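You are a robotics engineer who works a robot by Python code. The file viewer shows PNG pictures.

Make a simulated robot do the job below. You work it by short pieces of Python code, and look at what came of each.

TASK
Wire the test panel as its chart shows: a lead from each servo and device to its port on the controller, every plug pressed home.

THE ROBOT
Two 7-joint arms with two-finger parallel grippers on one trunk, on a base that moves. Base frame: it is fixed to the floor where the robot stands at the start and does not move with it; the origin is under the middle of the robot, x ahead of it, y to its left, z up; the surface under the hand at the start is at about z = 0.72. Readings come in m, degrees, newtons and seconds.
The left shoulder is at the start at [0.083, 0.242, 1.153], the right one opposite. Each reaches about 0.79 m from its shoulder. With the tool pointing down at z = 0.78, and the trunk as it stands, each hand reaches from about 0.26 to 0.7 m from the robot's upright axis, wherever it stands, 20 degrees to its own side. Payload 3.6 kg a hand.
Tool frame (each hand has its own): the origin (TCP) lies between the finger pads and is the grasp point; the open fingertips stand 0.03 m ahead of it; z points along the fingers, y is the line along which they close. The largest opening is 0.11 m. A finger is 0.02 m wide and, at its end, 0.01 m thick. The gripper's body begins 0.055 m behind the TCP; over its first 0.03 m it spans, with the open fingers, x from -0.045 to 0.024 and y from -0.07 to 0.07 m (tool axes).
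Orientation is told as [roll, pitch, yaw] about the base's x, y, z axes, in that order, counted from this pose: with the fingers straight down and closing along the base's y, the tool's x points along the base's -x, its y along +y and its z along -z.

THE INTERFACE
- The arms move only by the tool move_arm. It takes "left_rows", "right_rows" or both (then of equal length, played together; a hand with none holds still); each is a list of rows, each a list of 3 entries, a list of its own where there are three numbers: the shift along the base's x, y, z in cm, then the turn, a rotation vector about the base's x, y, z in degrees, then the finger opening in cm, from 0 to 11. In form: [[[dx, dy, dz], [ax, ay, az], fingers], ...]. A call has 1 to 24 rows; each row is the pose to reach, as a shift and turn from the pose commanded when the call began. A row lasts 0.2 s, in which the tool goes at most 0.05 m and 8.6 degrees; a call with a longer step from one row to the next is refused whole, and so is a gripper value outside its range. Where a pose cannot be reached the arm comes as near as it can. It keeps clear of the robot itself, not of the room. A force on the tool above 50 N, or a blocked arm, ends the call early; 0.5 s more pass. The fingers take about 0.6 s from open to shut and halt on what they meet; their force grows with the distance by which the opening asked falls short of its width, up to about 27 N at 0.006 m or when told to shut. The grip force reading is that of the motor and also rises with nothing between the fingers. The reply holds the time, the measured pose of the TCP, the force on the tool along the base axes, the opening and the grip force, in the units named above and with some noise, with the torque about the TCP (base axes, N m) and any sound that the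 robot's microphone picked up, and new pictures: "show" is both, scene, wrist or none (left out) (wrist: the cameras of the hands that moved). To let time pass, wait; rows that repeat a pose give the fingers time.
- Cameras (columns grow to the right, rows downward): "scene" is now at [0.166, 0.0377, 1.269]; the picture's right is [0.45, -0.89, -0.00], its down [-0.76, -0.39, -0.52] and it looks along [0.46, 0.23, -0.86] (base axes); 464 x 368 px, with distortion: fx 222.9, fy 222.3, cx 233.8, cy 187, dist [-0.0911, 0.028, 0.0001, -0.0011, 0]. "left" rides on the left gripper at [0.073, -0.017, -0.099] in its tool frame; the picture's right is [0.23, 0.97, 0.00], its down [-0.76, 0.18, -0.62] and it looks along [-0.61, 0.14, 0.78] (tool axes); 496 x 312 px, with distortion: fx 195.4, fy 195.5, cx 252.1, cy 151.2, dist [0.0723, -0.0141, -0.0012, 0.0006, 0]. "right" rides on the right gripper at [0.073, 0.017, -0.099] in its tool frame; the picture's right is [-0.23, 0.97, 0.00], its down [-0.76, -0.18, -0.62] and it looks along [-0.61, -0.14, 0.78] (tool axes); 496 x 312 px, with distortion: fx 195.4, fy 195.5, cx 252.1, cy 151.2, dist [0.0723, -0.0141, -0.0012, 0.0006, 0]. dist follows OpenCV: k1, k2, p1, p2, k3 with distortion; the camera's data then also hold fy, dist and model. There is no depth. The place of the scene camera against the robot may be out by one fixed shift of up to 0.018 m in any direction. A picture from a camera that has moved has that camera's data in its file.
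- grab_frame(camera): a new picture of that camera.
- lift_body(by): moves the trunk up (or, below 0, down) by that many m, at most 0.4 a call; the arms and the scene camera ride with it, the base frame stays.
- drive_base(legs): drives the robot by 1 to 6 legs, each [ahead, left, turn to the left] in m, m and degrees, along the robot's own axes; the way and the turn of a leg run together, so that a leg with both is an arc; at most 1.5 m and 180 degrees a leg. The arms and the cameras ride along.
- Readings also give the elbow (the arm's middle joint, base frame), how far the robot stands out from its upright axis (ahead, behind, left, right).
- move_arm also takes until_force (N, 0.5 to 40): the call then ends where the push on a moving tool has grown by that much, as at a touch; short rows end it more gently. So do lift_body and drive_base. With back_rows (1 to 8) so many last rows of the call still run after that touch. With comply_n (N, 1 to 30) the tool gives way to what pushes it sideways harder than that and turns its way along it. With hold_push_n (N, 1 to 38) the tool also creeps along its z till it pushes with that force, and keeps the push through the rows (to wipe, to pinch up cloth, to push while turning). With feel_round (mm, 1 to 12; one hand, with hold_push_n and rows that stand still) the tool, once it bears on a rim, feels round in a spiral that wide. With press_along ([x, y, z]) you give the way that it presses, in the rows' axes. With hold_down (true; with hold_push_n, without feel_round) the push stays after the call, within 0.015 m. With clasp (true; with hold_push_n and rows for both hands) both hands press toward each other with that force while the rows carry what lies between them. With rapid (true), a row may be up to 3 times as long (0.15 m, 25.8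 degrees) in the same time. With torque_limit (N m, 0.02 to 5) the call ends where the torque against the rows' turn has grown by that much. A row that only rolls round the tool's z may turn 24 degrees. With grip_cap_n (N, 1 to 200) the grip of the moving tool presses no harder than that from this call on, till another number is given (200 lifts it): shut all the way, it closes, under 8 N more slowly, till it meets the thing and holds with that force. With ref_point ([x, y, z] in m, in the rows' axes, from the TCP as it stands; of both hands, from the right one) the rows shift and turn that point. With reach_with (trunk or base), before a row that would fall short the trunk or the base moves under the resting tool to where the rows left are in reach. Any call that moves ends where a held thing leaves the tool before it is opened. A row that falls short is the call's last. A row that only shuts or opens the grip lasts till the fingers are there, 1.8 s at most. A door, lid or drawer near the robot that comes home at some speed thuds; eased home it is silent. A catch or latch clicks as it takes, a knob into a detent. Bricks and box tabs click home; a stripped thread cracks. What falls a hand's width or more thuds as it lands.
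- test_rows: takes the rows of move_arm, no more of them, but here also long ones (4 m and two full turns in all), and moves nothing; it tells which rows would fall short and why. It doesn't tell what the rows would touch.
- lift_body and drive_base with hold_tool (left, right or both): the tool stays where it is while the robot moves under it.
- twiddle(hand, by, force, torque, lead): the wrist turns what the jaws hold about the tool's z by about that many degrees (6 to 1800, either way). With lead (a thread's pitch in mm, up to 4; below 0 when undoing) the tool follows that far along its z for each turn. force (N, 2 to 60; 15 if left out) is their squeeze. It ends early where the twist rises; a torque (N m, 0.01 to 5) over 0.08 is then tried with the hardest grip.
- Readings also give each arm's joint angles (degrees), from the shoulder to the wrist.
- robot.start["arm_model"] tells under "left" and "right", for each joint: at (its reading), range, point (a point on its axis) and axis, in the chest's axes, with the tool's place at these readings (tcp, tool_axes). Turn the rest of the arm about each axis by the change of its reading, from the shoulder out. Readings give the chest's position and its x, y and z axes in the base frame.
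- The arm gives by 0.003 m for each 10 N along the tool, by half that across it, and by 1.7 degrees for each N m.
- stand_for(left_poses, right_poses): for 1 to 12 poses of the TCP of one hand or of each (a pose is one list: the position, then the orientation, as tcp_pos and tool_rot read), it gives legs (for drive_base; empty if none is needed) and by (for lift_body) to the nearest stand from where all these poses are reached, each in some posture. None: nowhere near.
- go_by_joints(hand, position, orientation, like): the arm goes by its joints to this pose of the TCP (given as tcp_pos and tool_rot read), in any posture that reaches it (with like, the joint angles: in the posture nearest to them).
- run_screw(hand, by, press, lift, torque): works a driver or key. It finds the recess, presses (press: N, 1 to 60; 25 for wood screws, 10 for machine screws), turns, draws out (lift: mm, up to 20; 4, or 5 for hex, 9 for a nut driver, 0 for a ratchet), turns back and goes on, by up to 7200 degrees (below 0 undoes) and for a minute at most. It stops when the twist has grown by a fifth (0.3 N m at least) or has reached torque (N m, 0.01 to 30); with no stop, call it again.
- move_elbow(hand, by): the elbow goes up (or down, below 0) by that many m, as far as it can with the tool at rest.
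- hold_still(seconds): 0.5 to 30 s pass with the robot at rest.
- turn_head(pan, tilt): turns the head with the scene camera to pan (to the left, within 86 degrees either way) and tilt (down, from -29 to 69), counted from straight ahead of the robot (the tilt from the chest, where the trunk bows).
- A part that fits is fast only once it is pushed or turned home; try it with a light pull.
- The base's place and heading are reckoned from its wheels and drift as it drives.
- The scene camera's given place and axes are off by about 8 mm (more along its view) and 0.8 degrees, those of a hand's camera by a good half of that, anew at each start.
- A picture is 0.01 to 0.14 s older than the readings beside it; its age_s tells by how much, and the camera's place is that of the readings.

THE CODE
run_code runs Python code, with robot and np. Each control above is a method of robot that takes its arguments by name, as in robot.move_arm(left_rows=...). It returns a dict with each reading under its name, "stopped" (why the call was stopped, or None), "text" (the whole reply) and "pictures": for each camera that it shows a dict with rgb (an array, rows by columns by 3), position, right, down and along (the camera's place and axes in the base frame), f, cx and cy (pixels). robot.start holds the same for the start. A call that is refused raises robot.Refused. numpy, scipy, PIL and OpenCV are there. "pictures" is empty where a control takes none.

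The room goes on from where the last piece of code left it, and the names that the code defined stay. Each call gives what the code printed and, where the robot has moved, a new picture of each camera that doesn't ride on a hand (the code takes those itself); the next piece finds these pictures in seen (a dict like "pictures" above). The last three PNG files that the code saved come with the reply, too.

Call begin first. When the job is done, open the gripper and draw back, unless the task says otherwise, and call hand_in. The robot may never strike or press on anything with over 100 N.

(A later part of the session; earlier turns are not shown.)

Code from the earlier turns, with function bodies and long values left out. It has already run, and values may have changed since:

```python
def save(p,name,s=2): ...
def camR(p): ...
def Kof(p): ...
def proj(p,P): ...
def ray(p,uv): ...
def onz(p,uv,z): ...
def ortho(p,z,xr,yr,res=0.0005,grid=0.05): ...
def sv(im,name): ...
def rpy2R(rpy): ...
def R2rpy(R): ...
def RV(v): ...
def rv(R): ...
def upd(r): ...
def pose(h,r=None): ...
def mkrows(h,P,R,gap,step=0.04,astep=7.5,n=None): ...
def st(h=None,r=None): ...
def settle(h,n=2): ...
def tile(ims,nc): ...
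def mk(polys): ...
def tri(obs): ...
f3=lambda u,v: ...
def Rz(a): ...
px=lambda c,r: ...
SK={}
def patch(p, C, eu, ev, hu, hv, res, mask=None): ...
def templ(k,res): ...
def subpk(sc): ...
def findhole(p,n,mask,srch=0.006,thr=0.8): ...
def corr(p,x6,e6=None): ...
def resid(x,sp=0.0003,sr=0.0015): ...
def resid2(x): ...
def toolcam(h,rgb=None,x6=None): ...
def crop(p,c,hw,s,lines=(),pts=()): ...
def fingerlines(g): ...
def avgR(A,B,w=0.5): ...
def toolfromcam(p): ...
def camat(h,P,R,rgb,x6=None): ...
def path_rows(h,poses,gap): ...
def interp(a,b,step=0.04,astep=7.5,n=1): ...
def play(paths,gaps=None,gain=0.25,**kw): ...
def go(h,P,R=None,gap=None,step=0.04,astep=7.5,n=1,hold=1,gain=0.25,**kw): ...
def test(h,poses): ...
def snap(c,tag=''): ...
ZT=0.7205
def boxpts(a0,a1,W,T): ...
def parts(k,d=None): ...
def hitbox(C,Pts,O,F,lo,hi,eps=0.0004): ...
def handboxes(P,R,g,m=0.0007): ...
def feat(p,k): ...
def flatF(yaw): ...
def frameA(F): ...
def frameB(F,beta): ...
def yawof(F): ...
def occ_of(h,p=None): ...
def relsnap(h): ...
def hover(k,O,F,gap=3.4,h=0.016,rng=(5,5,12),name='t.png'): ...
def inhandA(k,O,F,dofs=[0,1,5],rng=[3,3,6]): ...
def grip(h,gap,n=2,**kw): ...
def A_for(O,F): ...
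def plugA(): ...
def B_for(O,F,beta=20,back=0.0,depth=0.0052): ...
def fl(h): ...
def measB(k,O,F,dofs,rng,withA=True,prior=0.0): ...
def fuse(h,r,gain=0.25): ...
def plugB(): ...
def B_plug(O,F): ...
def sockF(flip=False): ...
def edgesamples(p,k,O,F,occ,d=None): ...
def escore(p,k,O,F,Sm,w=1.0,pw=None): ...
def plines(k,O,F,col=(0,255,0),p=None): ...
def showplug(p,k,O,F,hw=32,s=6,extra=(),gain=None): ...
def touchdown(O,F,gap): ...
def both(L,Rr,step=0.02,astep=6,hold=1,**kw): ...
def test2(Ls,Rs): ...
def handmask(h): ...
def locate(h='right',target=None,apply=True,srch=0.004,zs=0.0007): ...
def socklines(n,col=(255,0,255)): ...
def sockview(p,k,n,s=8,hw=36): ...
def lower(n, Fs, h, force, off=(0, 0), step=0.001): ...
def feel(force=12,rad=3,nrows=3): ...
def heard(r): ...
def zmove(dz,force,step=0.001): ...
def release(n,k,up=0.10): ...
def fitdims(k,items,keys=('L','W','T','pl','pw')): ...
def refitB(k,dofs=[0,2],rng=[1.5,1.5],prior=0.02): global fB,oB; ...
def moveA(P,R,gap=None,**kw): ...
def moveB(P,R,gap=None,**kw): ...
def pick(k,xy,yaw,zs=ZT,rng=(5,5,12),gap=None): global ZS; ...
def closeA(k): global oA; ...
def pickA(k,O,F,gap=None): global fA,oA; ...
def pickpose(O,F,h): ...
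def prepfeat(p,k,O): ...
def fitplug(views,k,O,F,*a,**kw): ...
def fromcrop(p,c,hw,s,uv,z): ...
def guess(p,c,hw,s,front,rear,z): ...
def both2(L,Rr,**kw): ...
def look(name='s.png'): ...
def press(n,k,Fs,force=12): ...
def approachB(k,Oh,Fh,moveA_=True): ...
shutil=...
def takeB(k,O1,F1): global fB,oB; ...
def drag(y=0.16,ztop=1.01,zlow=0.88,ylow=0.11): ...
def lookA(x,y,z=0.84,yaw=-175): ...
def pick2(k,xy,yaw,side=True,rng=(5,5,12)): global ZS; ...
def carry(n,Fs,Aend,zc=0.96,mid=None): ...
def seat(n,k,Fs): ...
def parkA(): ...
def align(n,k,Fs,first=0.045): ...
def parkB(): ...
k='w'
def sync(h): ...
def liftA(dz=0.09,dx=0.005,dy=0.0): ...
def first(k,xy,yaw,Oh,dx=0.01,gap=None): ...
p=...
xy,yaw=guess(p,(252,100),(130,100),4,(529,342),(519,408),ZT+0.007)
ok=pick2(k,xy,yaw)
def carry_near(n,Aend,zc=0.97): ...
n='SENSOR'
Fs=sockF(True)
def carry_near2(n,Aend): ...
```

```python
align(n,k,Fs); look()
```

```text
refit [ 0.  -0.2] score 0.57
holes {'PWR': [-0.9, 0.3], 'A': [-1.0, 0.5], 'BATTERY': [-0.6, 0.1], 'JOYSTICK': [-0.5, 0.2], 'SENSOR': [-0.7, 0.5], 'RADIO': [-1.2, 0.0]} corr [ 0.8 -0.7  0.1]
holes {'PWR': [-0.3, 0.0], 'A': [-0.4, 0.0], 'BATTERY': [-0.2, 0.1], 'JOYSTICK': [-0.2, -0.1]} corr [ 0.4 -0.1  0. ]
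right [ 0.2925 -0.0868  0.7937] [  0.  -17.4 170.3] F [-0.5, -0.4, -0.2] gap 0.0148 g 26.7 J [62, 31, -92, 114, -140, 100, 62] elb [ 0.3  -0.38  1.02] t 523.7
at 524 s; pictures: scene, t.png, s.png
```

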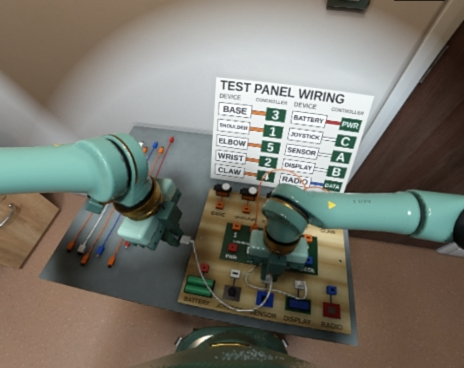

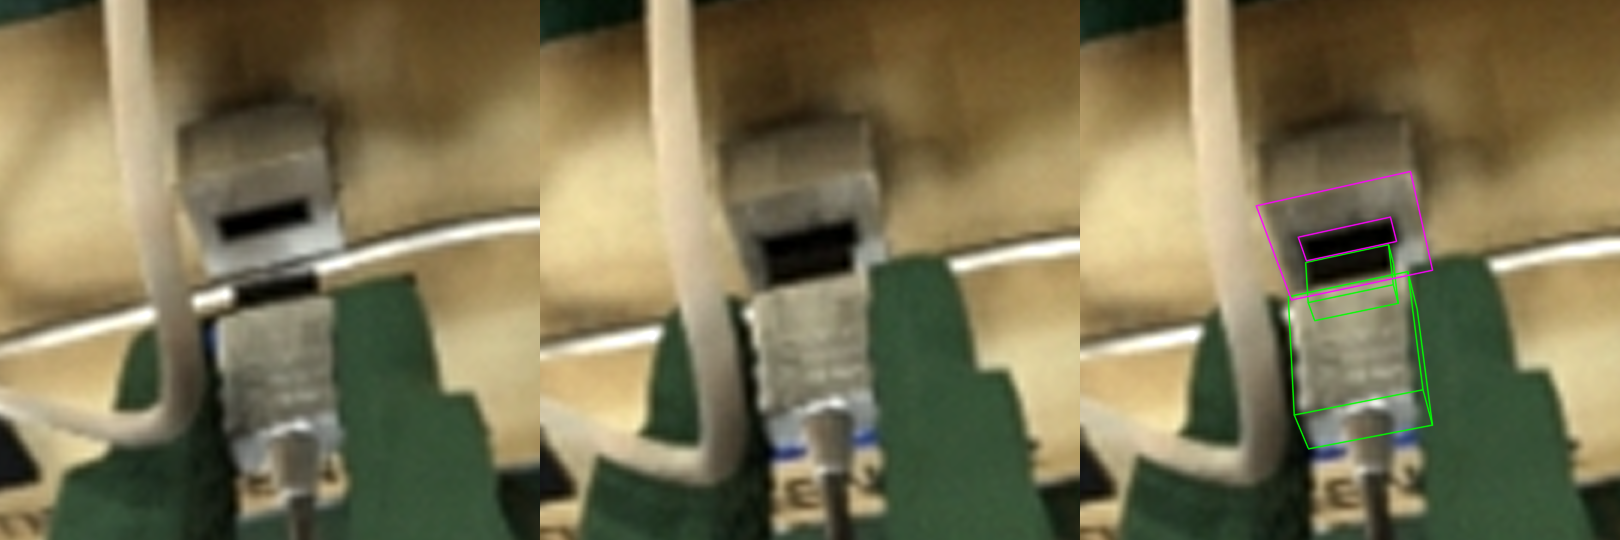

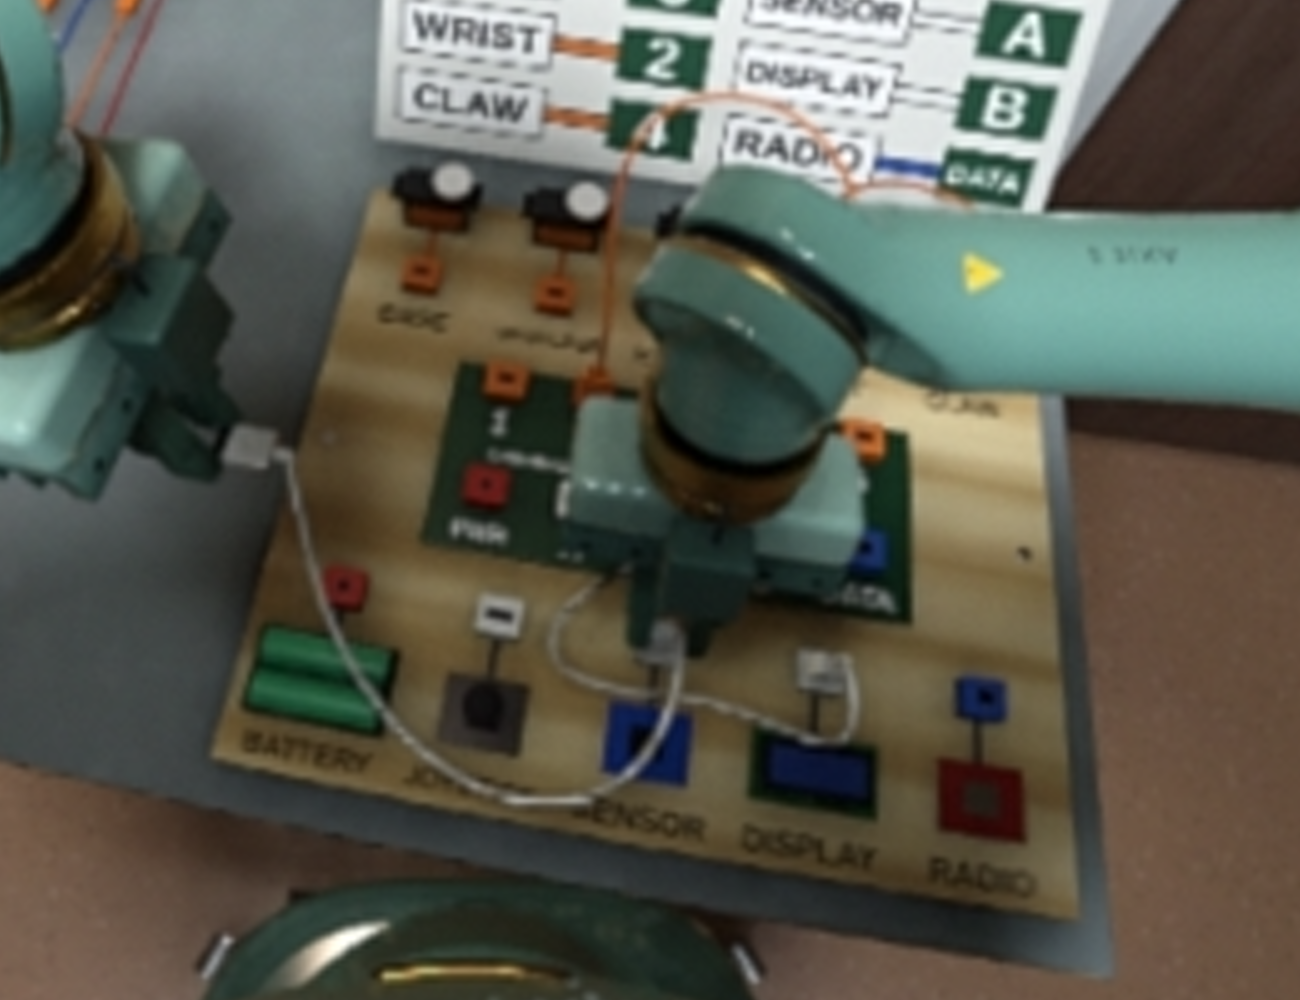

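```python
ok=seat(n,k,Fs); st(); look()
```

```text
STOPPED stopped in row 6 (right hand): the force on the tool changed by as much as was asked; the commanded pose now lies on the row's line, as far along as the tool got
height of face over socket 6.4 meas 6.8 F [-1.6, -0.5, -0.6] []
[]
moved [ 0.2  0.1 -6.4] turn [0.3 1.1 0.2] F [-2.0, -0.6, 1.5] t 529.0
['the right tool went since the first touch: [0.001, -0.0002, -0.0045]', 'heard: snap', 'stopped in row 3 (right hand): it sank and bears again, or is held from two sides; the commanded pose is now the measured one']
face over socket 0.0 snap True
dz asked -6.0 went 0.0 stopped F [-0.7, -1.5, 1.4] []
dz asked 5.0 went 0.2 stopped F [-0.8, -0.9, 1.3] []
HOME
right [ 0.292  -0.0882  0.7806] [  0.  -18.7 170.4] F [0.1, -0.2, 0.5] gap 0.03 g 0.1 J [61, 31, -92, 111, -139, 99, 60] elb [ 0.3  -0.38  1.01] t 532.8 
left [0.3336 0.1155 0.9024] [  -0.2  -11.9 -104.8] F [0.8, 0.0, -0.8] gap 0.0105 g 26.8 J [77, 44, -88, 131, 102, -94, 10] elb [0.3  0.44 1.1 ] t 538.4 
right [ 0.3046 -0.0896  0.9147] [-1.000e-01 -1.860e+01  1.704e+02] F [0.1, 0.2, -0.4] gap 0.03 g 0.0 J [75, 33, -84, 123, -128, 113, 62] elb [ 0.33 -0.39  1.08] t 538.4
at 538 s; pictures: scene, t.png, r.png, s.png
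```

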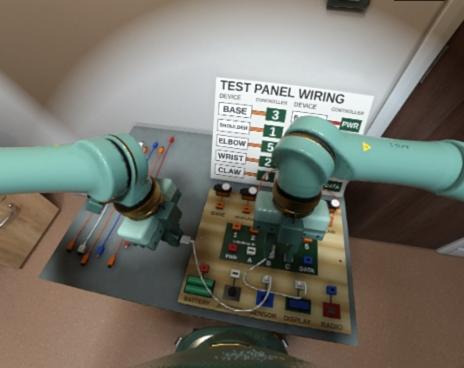

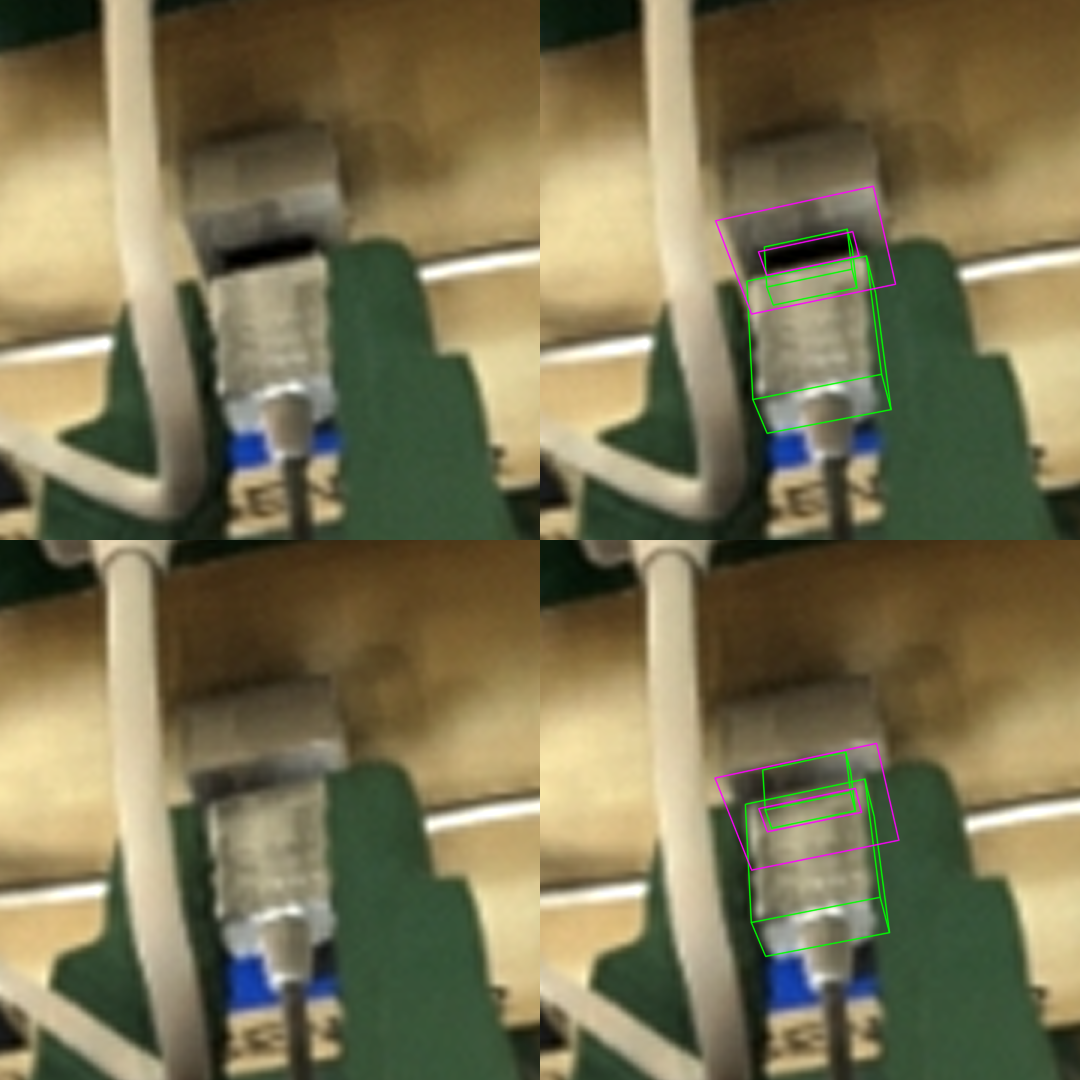

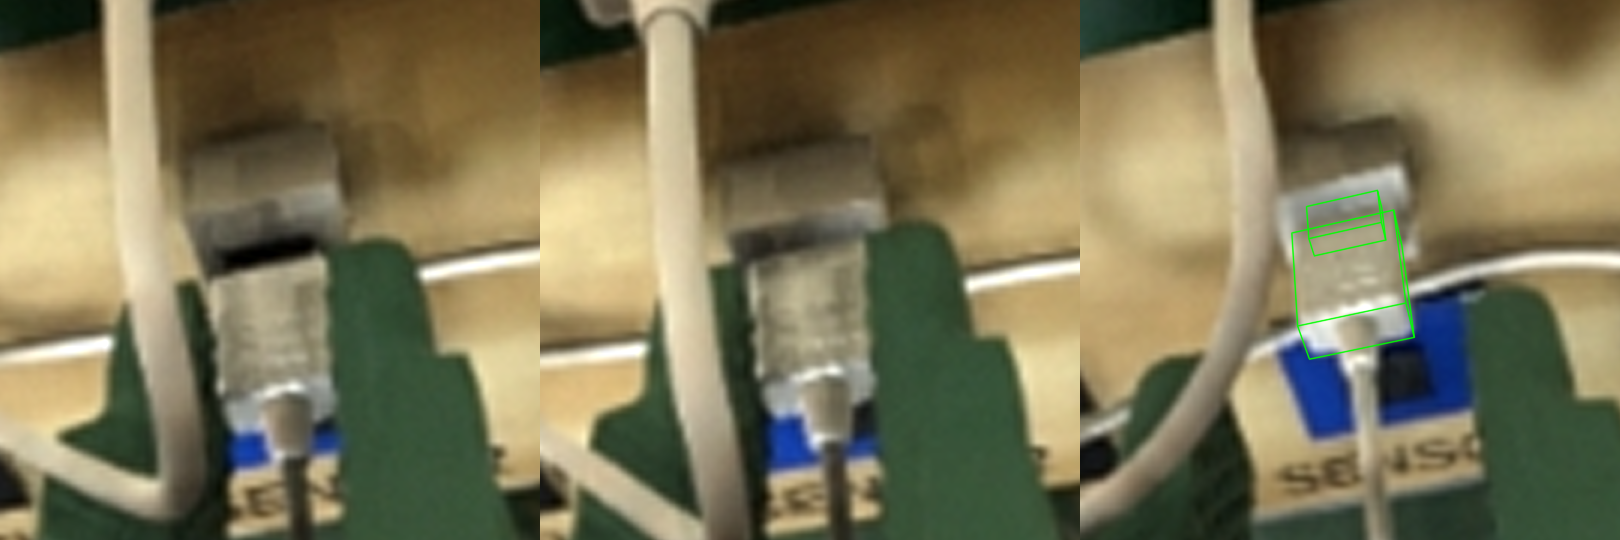

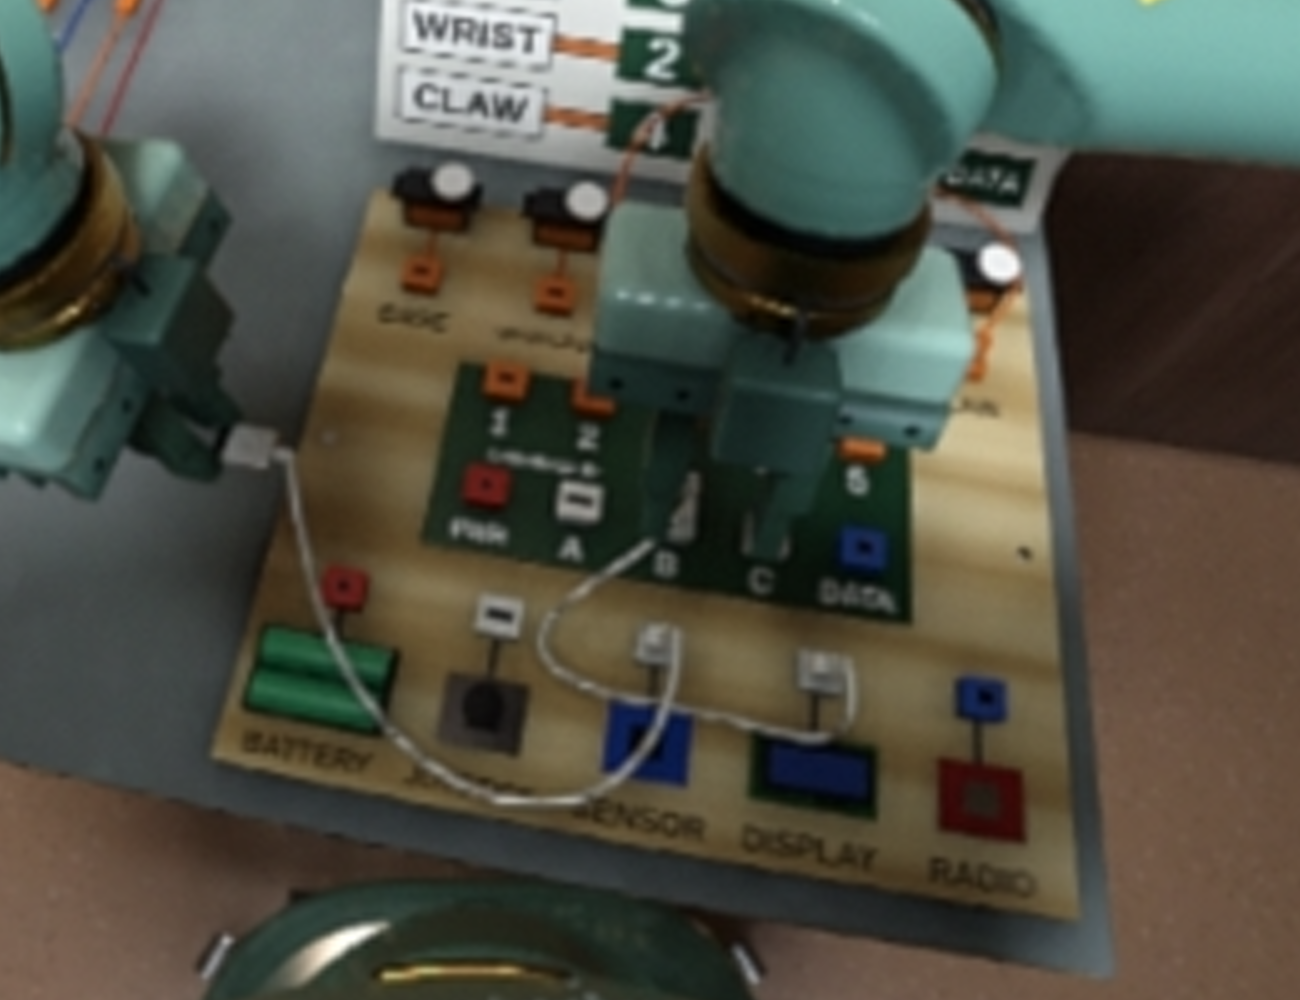

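```python
moveB([0.38,-0.14,0.96],rpy2R([0,10,-110]),gap=3.2,hold=0)
moveA(*A_for(np.array([0.35,0.11,0.95]),Rz(75)@RV([0,15,0])),step=0.015,astep=5,hold=0)
moveA(*A_for(np.array([0.40,0.09,0.94]),Rz(80)@RV([0,22,0])),step=0.015,astep=5); look('l.png')
res=approachB(k,None,None,False); st(); look()
```

```text
score 0.45 shift [ 0.1  1.1 -0.5  1.7] in tool [ 1.6 -1.3 49.9] [ 0.   1.6 -0. ]
left [0.4036 0.1109 0.9601] [ -0.1 -21.9 -99.9] F [-0.1, 0.2, -0.5] gap 0.0105 g 27.1 J [81, 46, -79, 120, 116, -90, -2] elb [0.3  0.44 1.12] t 548.0 
right [0.3941 0.0521 0.9712] [  0.1  47.7 -99.8] F [0.0, -0.5, -0.5] gap 0.0317 g 0.1 J [73, 30, -79, 121, -134, 61, -7] elb [ 0.33 -0.37  1.07] t 548.0
at 548 s; pictures: scene, l.png, t.png, s.png
```

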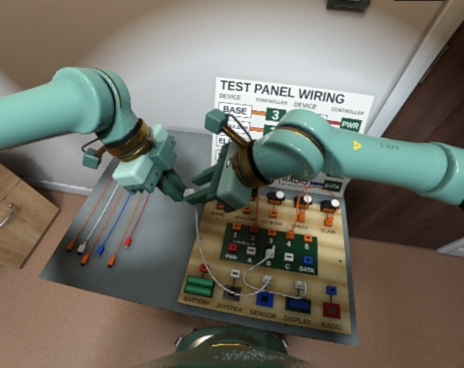

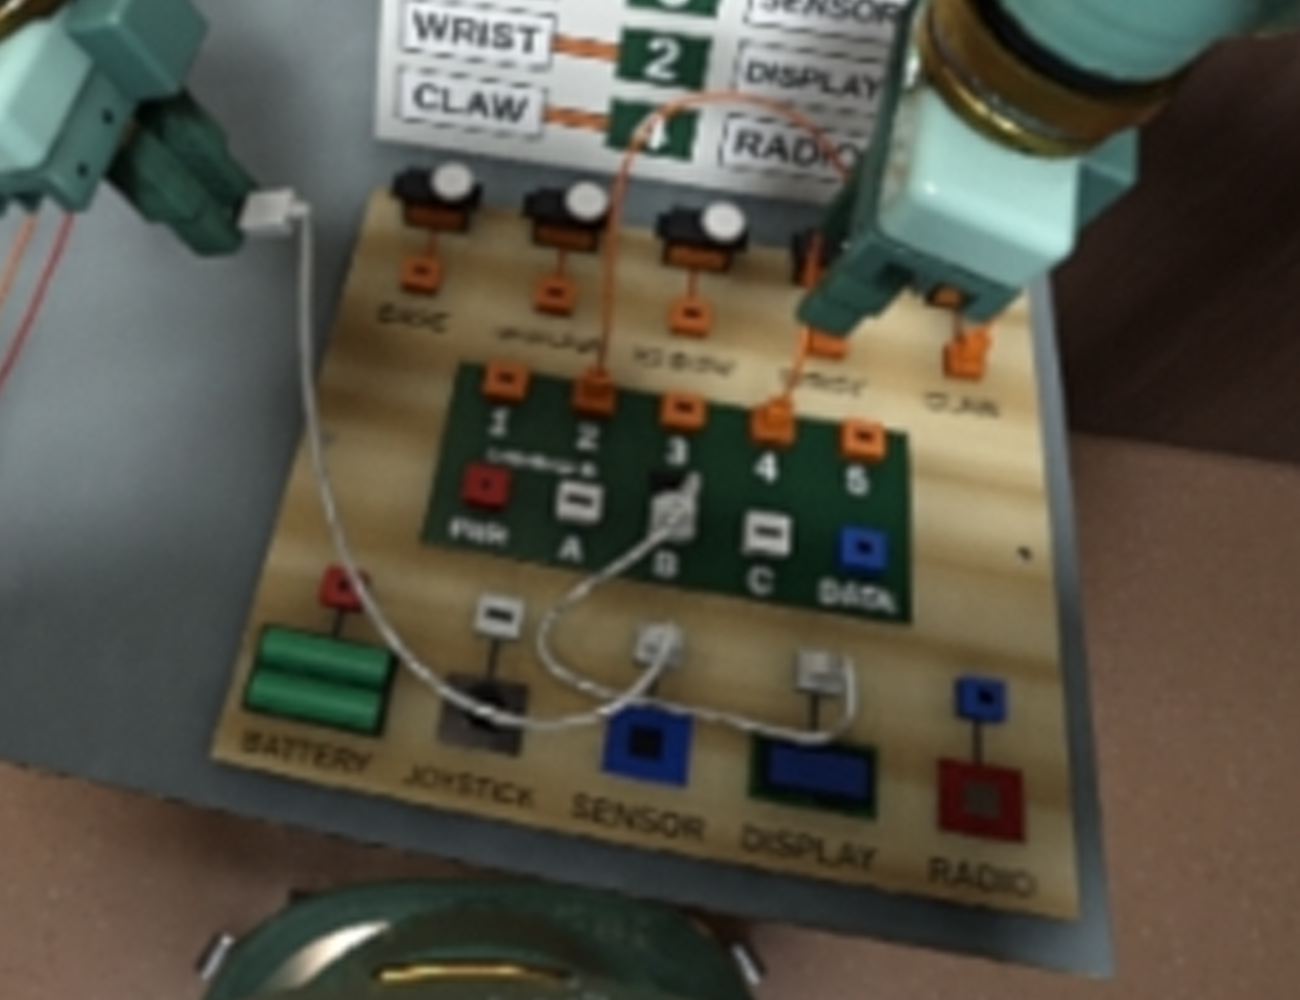

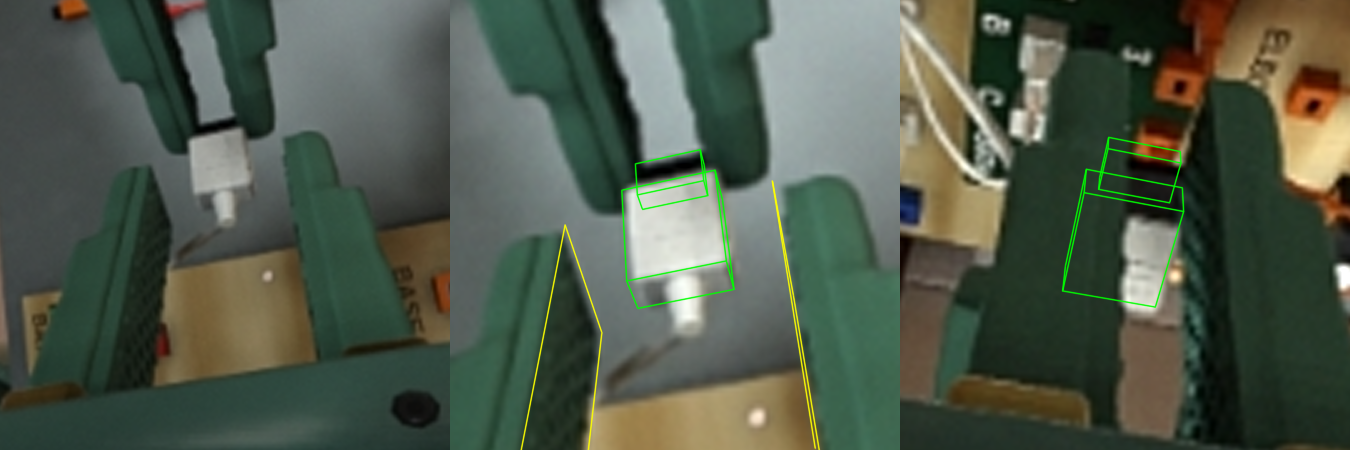

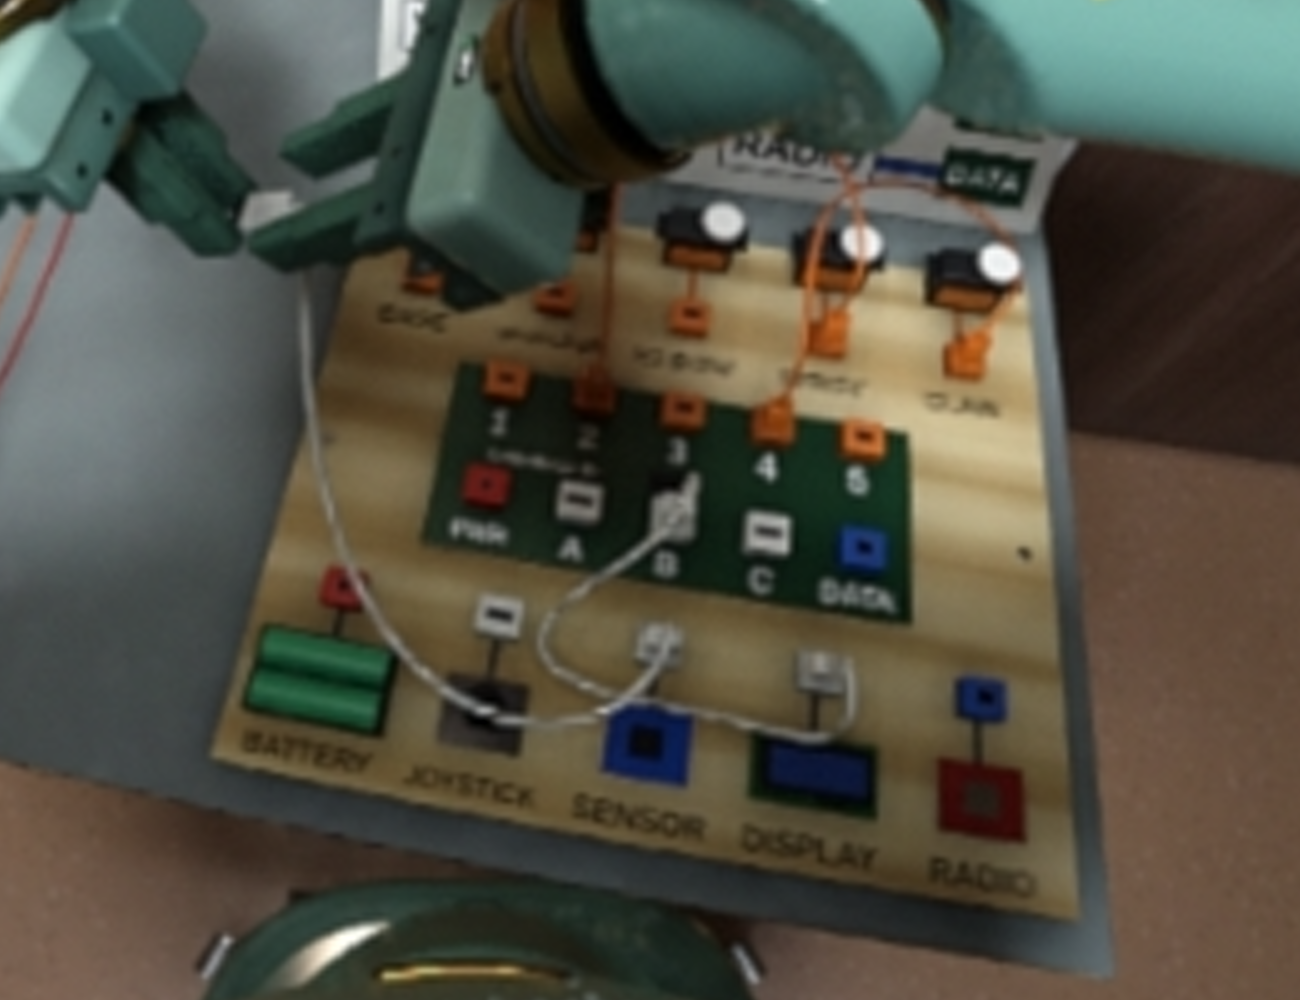

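```python
O1,F1=res; O1=O1+F1@np.array([-0.0013,0,0.0013])
if takeB(k,O1,F1):
    shutil.copy('t.png','l.png'); parkA()
    n='A'; Fs=sockF(True)
    moveB(*B_plug(np.array([0.37,0.0,0.92]),Rz(45)@RV([0,60,0])),step=0.02,astep=6,hold=0)
    moveB(*B_plug(SK[n]+[-0.01,-0.01,0.11],Fs),step=0.02,astep=6); st('right')
    p=snap('right'); sv(crop(p,(252,100),(200,100),3.5),'r.png'); look()
```

```text
score 0.47 shift [-0.2 -0.7 -0.9] in tool [ 1.2  0.7 39.7] [0.  1.7 0. ]
right [0.3949 0.063  0.9638] [   0.1   47.6 -100. ] F [0.6, -0.4, 0.3] gap 0.015 g 27.4 J [72, 28, -80, 120, -136, 60, -6] elb [ 0.33 -0.36  1.06] t 550.4 
left [0.403  0.109  0.9605] [ -0.1 -21.9 -99.9] F [0.4, 0.6, 1.0] gap 0.0507 g 0.1 J [81, 46, -79, 120, 116, -90, -2] elb [0.3  0.45 1.12] t 551.8 
in B [ 2.   0.  36.2] beta 17.9 score 0.55
right [ 0.3527 -0.0637  0.8957] [ -0.2 -18.1 170.6] F [-0.1, 0.5, -0.5] gap 0.015 g 26.6 J [73, 26, -81, 110, -133, 116, 53] elb [ 0.34 -0.36  1.06] t 559.9
at 560 s; pictures: scene, l.png, r.png, s.png
```

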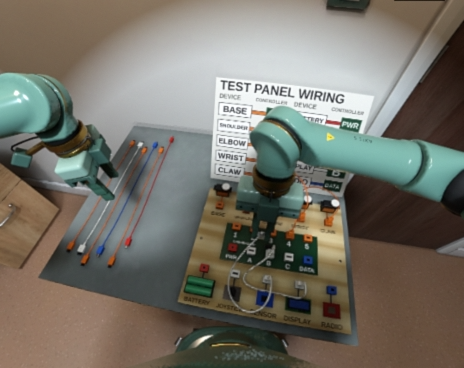

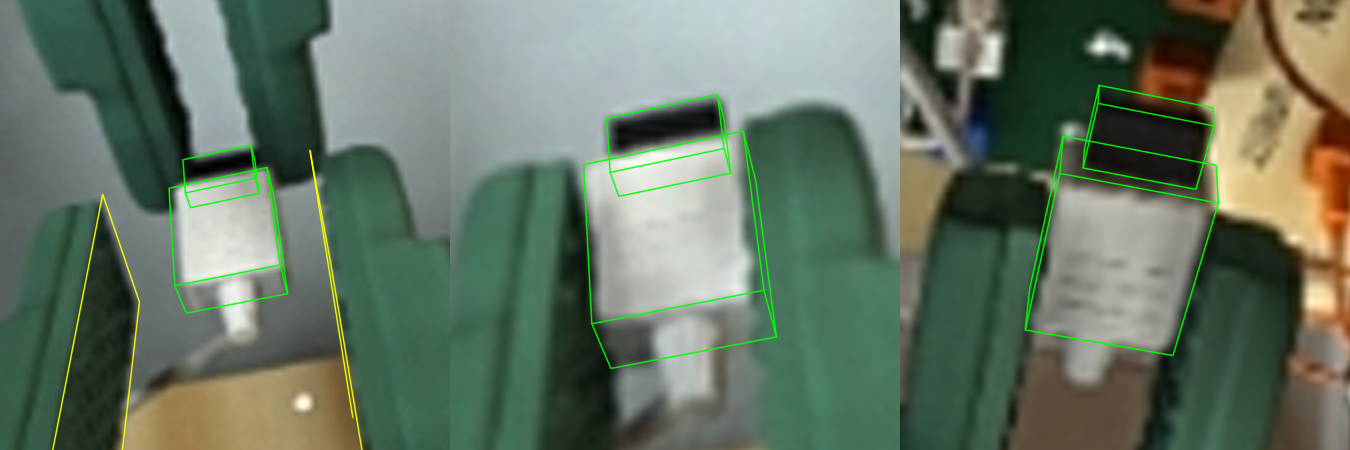

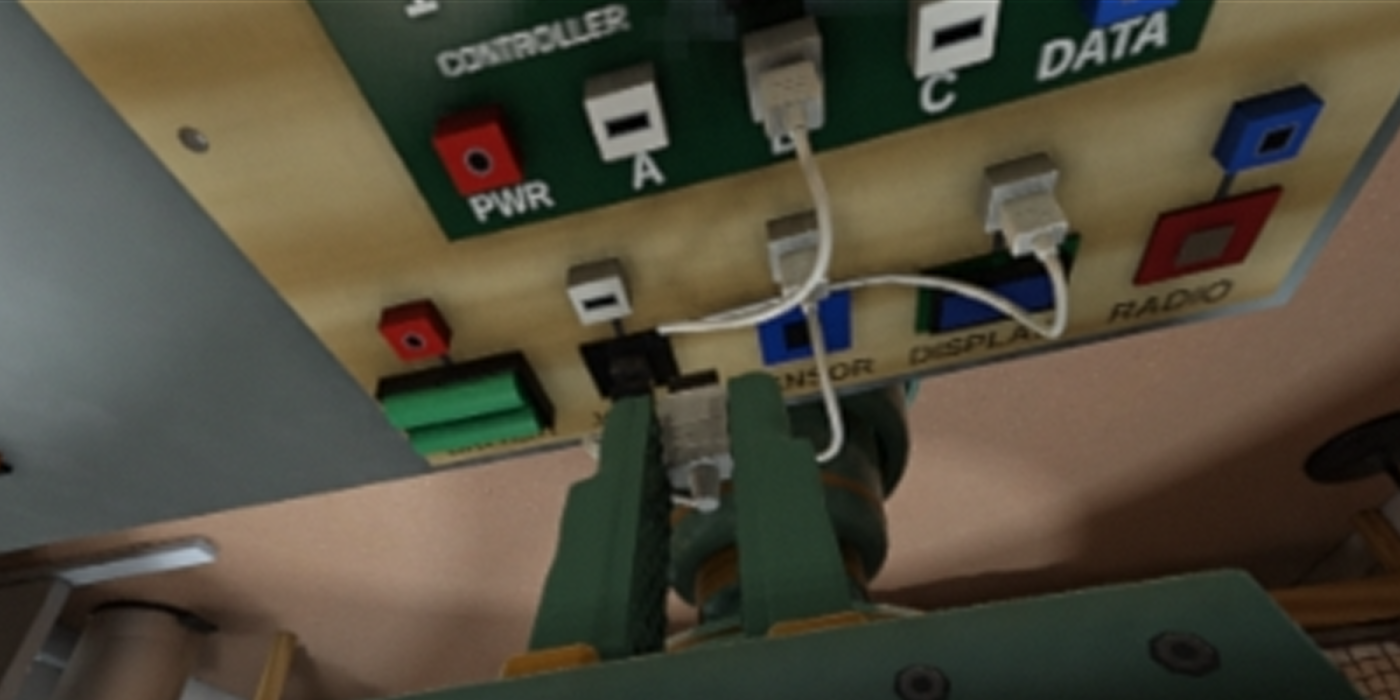

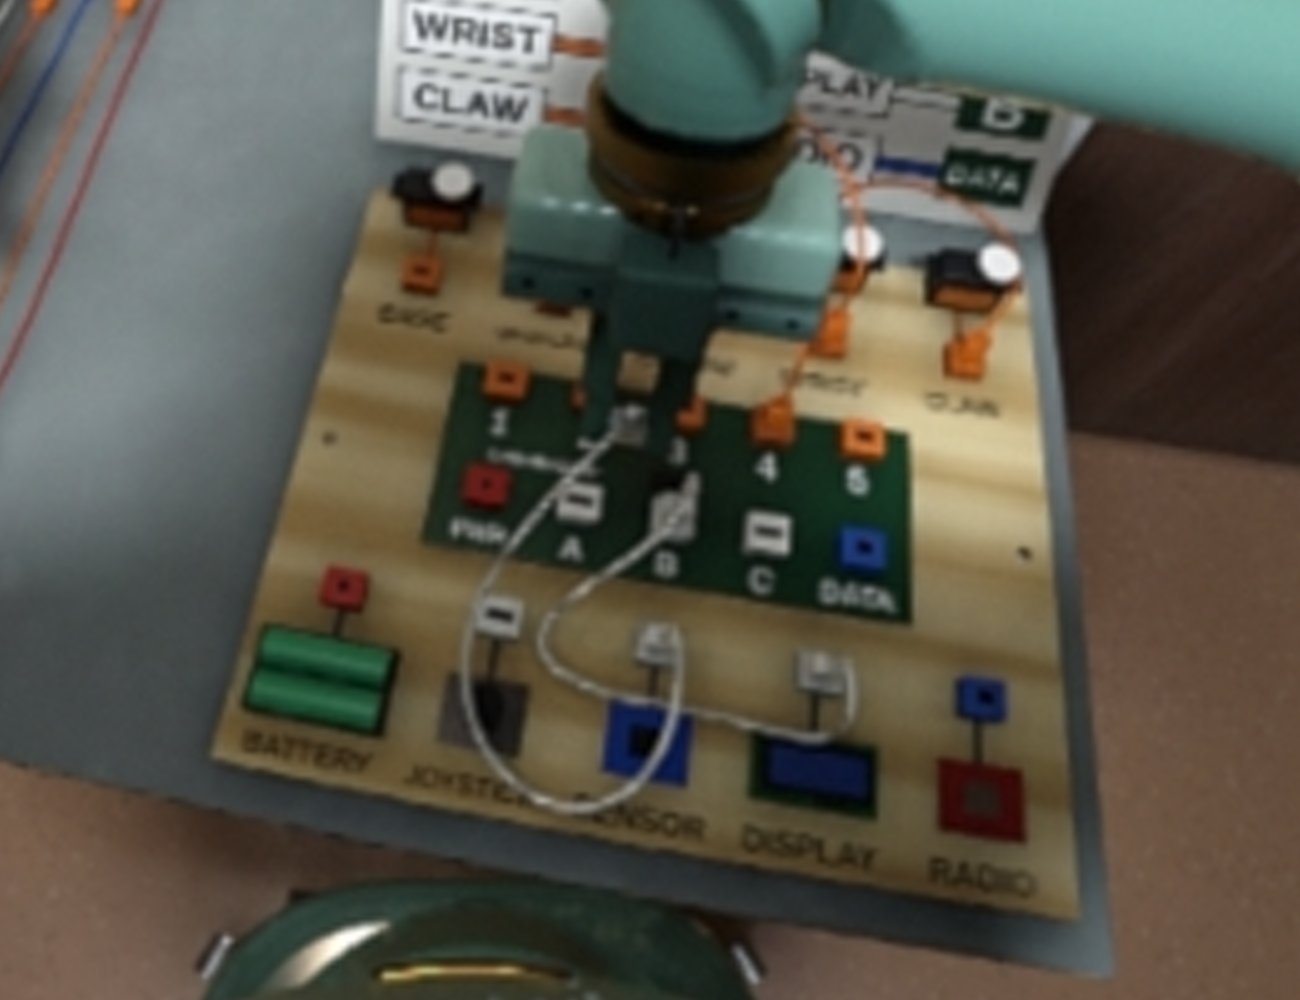

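```python
moveB(*B_plug(SK[n]+[-0.005,-0.05,0.10],Rz(25)@Fs),step=0.02,astep=6,hold=0)
moveB(*B_plug(SK[n]+[0.0,0.0,0.06],Rz(20)@Fs),step=0.02,astep=6,hold=0)
align(n,k,Fs); look()
```

```text
refit [-0.1  0.3] score 0.57
holes {'1': [-0.7, 0.8], 'PWR': [-1.3, 0.9], 'A': [-1.4, 0.3], 'C': [-1.5, -1.0], 'DATA': [-1.7, -1.8], 'BATTERY': [-1.4, 1.4], 'RADIO': [-2.2, -2.0]} corr [ 0.1 -0.1 -1.5]
holes {'1': [-0.2, -0.3], 'PWR': [0.2, -0.5], 'C': [-0.1, -0.2], 'DATA': [-0.3, -0.3], 'BATTERY': [1.1, -1.0]} corr [0.2 0.3 0.2]
right [ 0.3623 -0.0516  0.7979] [-1.000e-01 -1.800e+01  1.703e+02] F [-0.1, 0.4, 0.2] gap 0.015 g 26.9 J [64, 22, -85, 97, -139, 106, 50] elb [ 0.32 -0.33  1.02] t 567.4
at 567 s; pictures: scene, t.png, s.png
```

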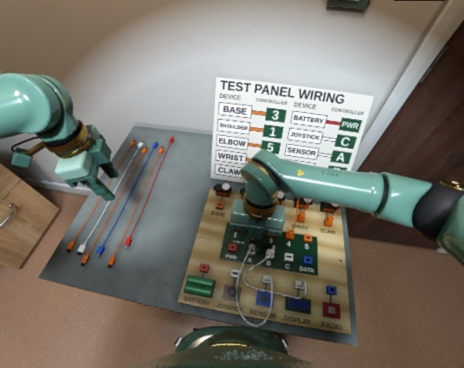

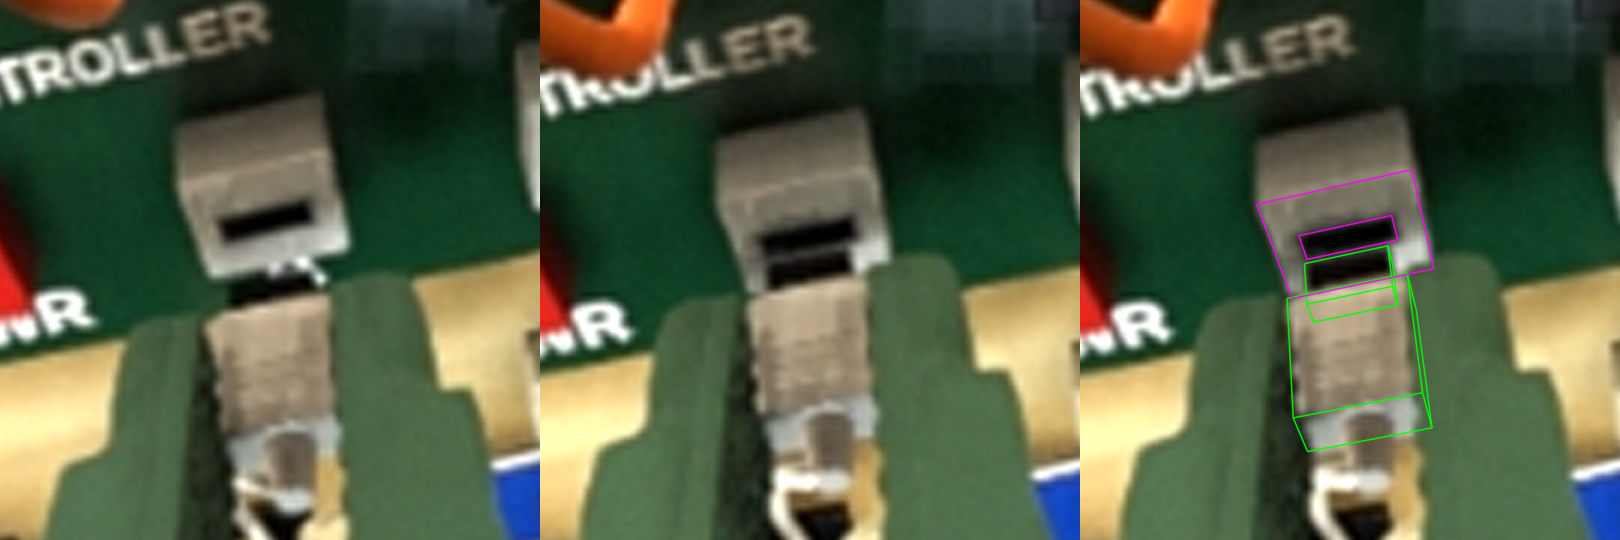

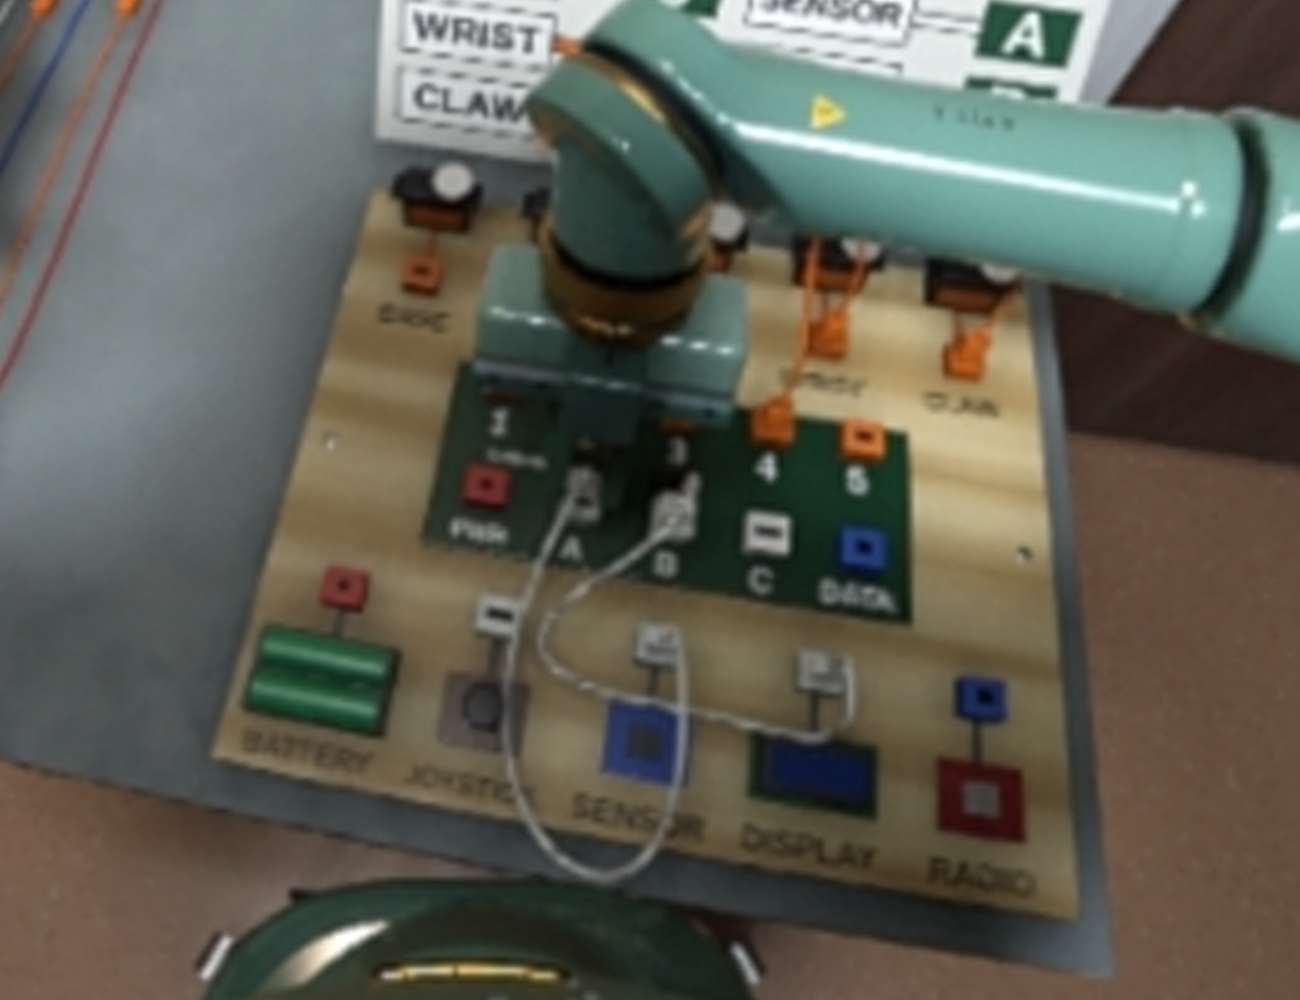

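```python
ok=seat(n,k,Fs)
if ok:
    moveB([0.40,-0.10,0.97],rpy2R([0,20,-100]),gap=3.2,hold=0); parkB(); look()
```

```text
STOPPED stopped in row 8 (right hand): the force on the tool changed by as much as was asked; the commanded pose now lies on the row's line, as far along as the tool got
height of face over socket 6.3 meas 6.3 F [-1.0, -0.4, 0.5] []
[]
moved [ 0.6 -1.5 -6.6] turn [0.1 0.3 0.2] F [-1.1, 0.9, 1.7] t 573.0
['the right tool went since the first touch: [0.0003, 0.0003, -0.006]', 'heard: snap', 'stopped in row 3 (right hand): it sank and bears again, or is held from two sides; the commanded pose is now the measured one']
face over socket -0.3 snap True
dz asked -6.0 went 0.0 stopped F [-0.9, -0.4, 1.4] []
dz asked 5.0 went 4.0 ran through F [-1.5, -0.5, 0.6] []
NOT SURE
at 576 s; pictures: scene, t.png, r.png
```

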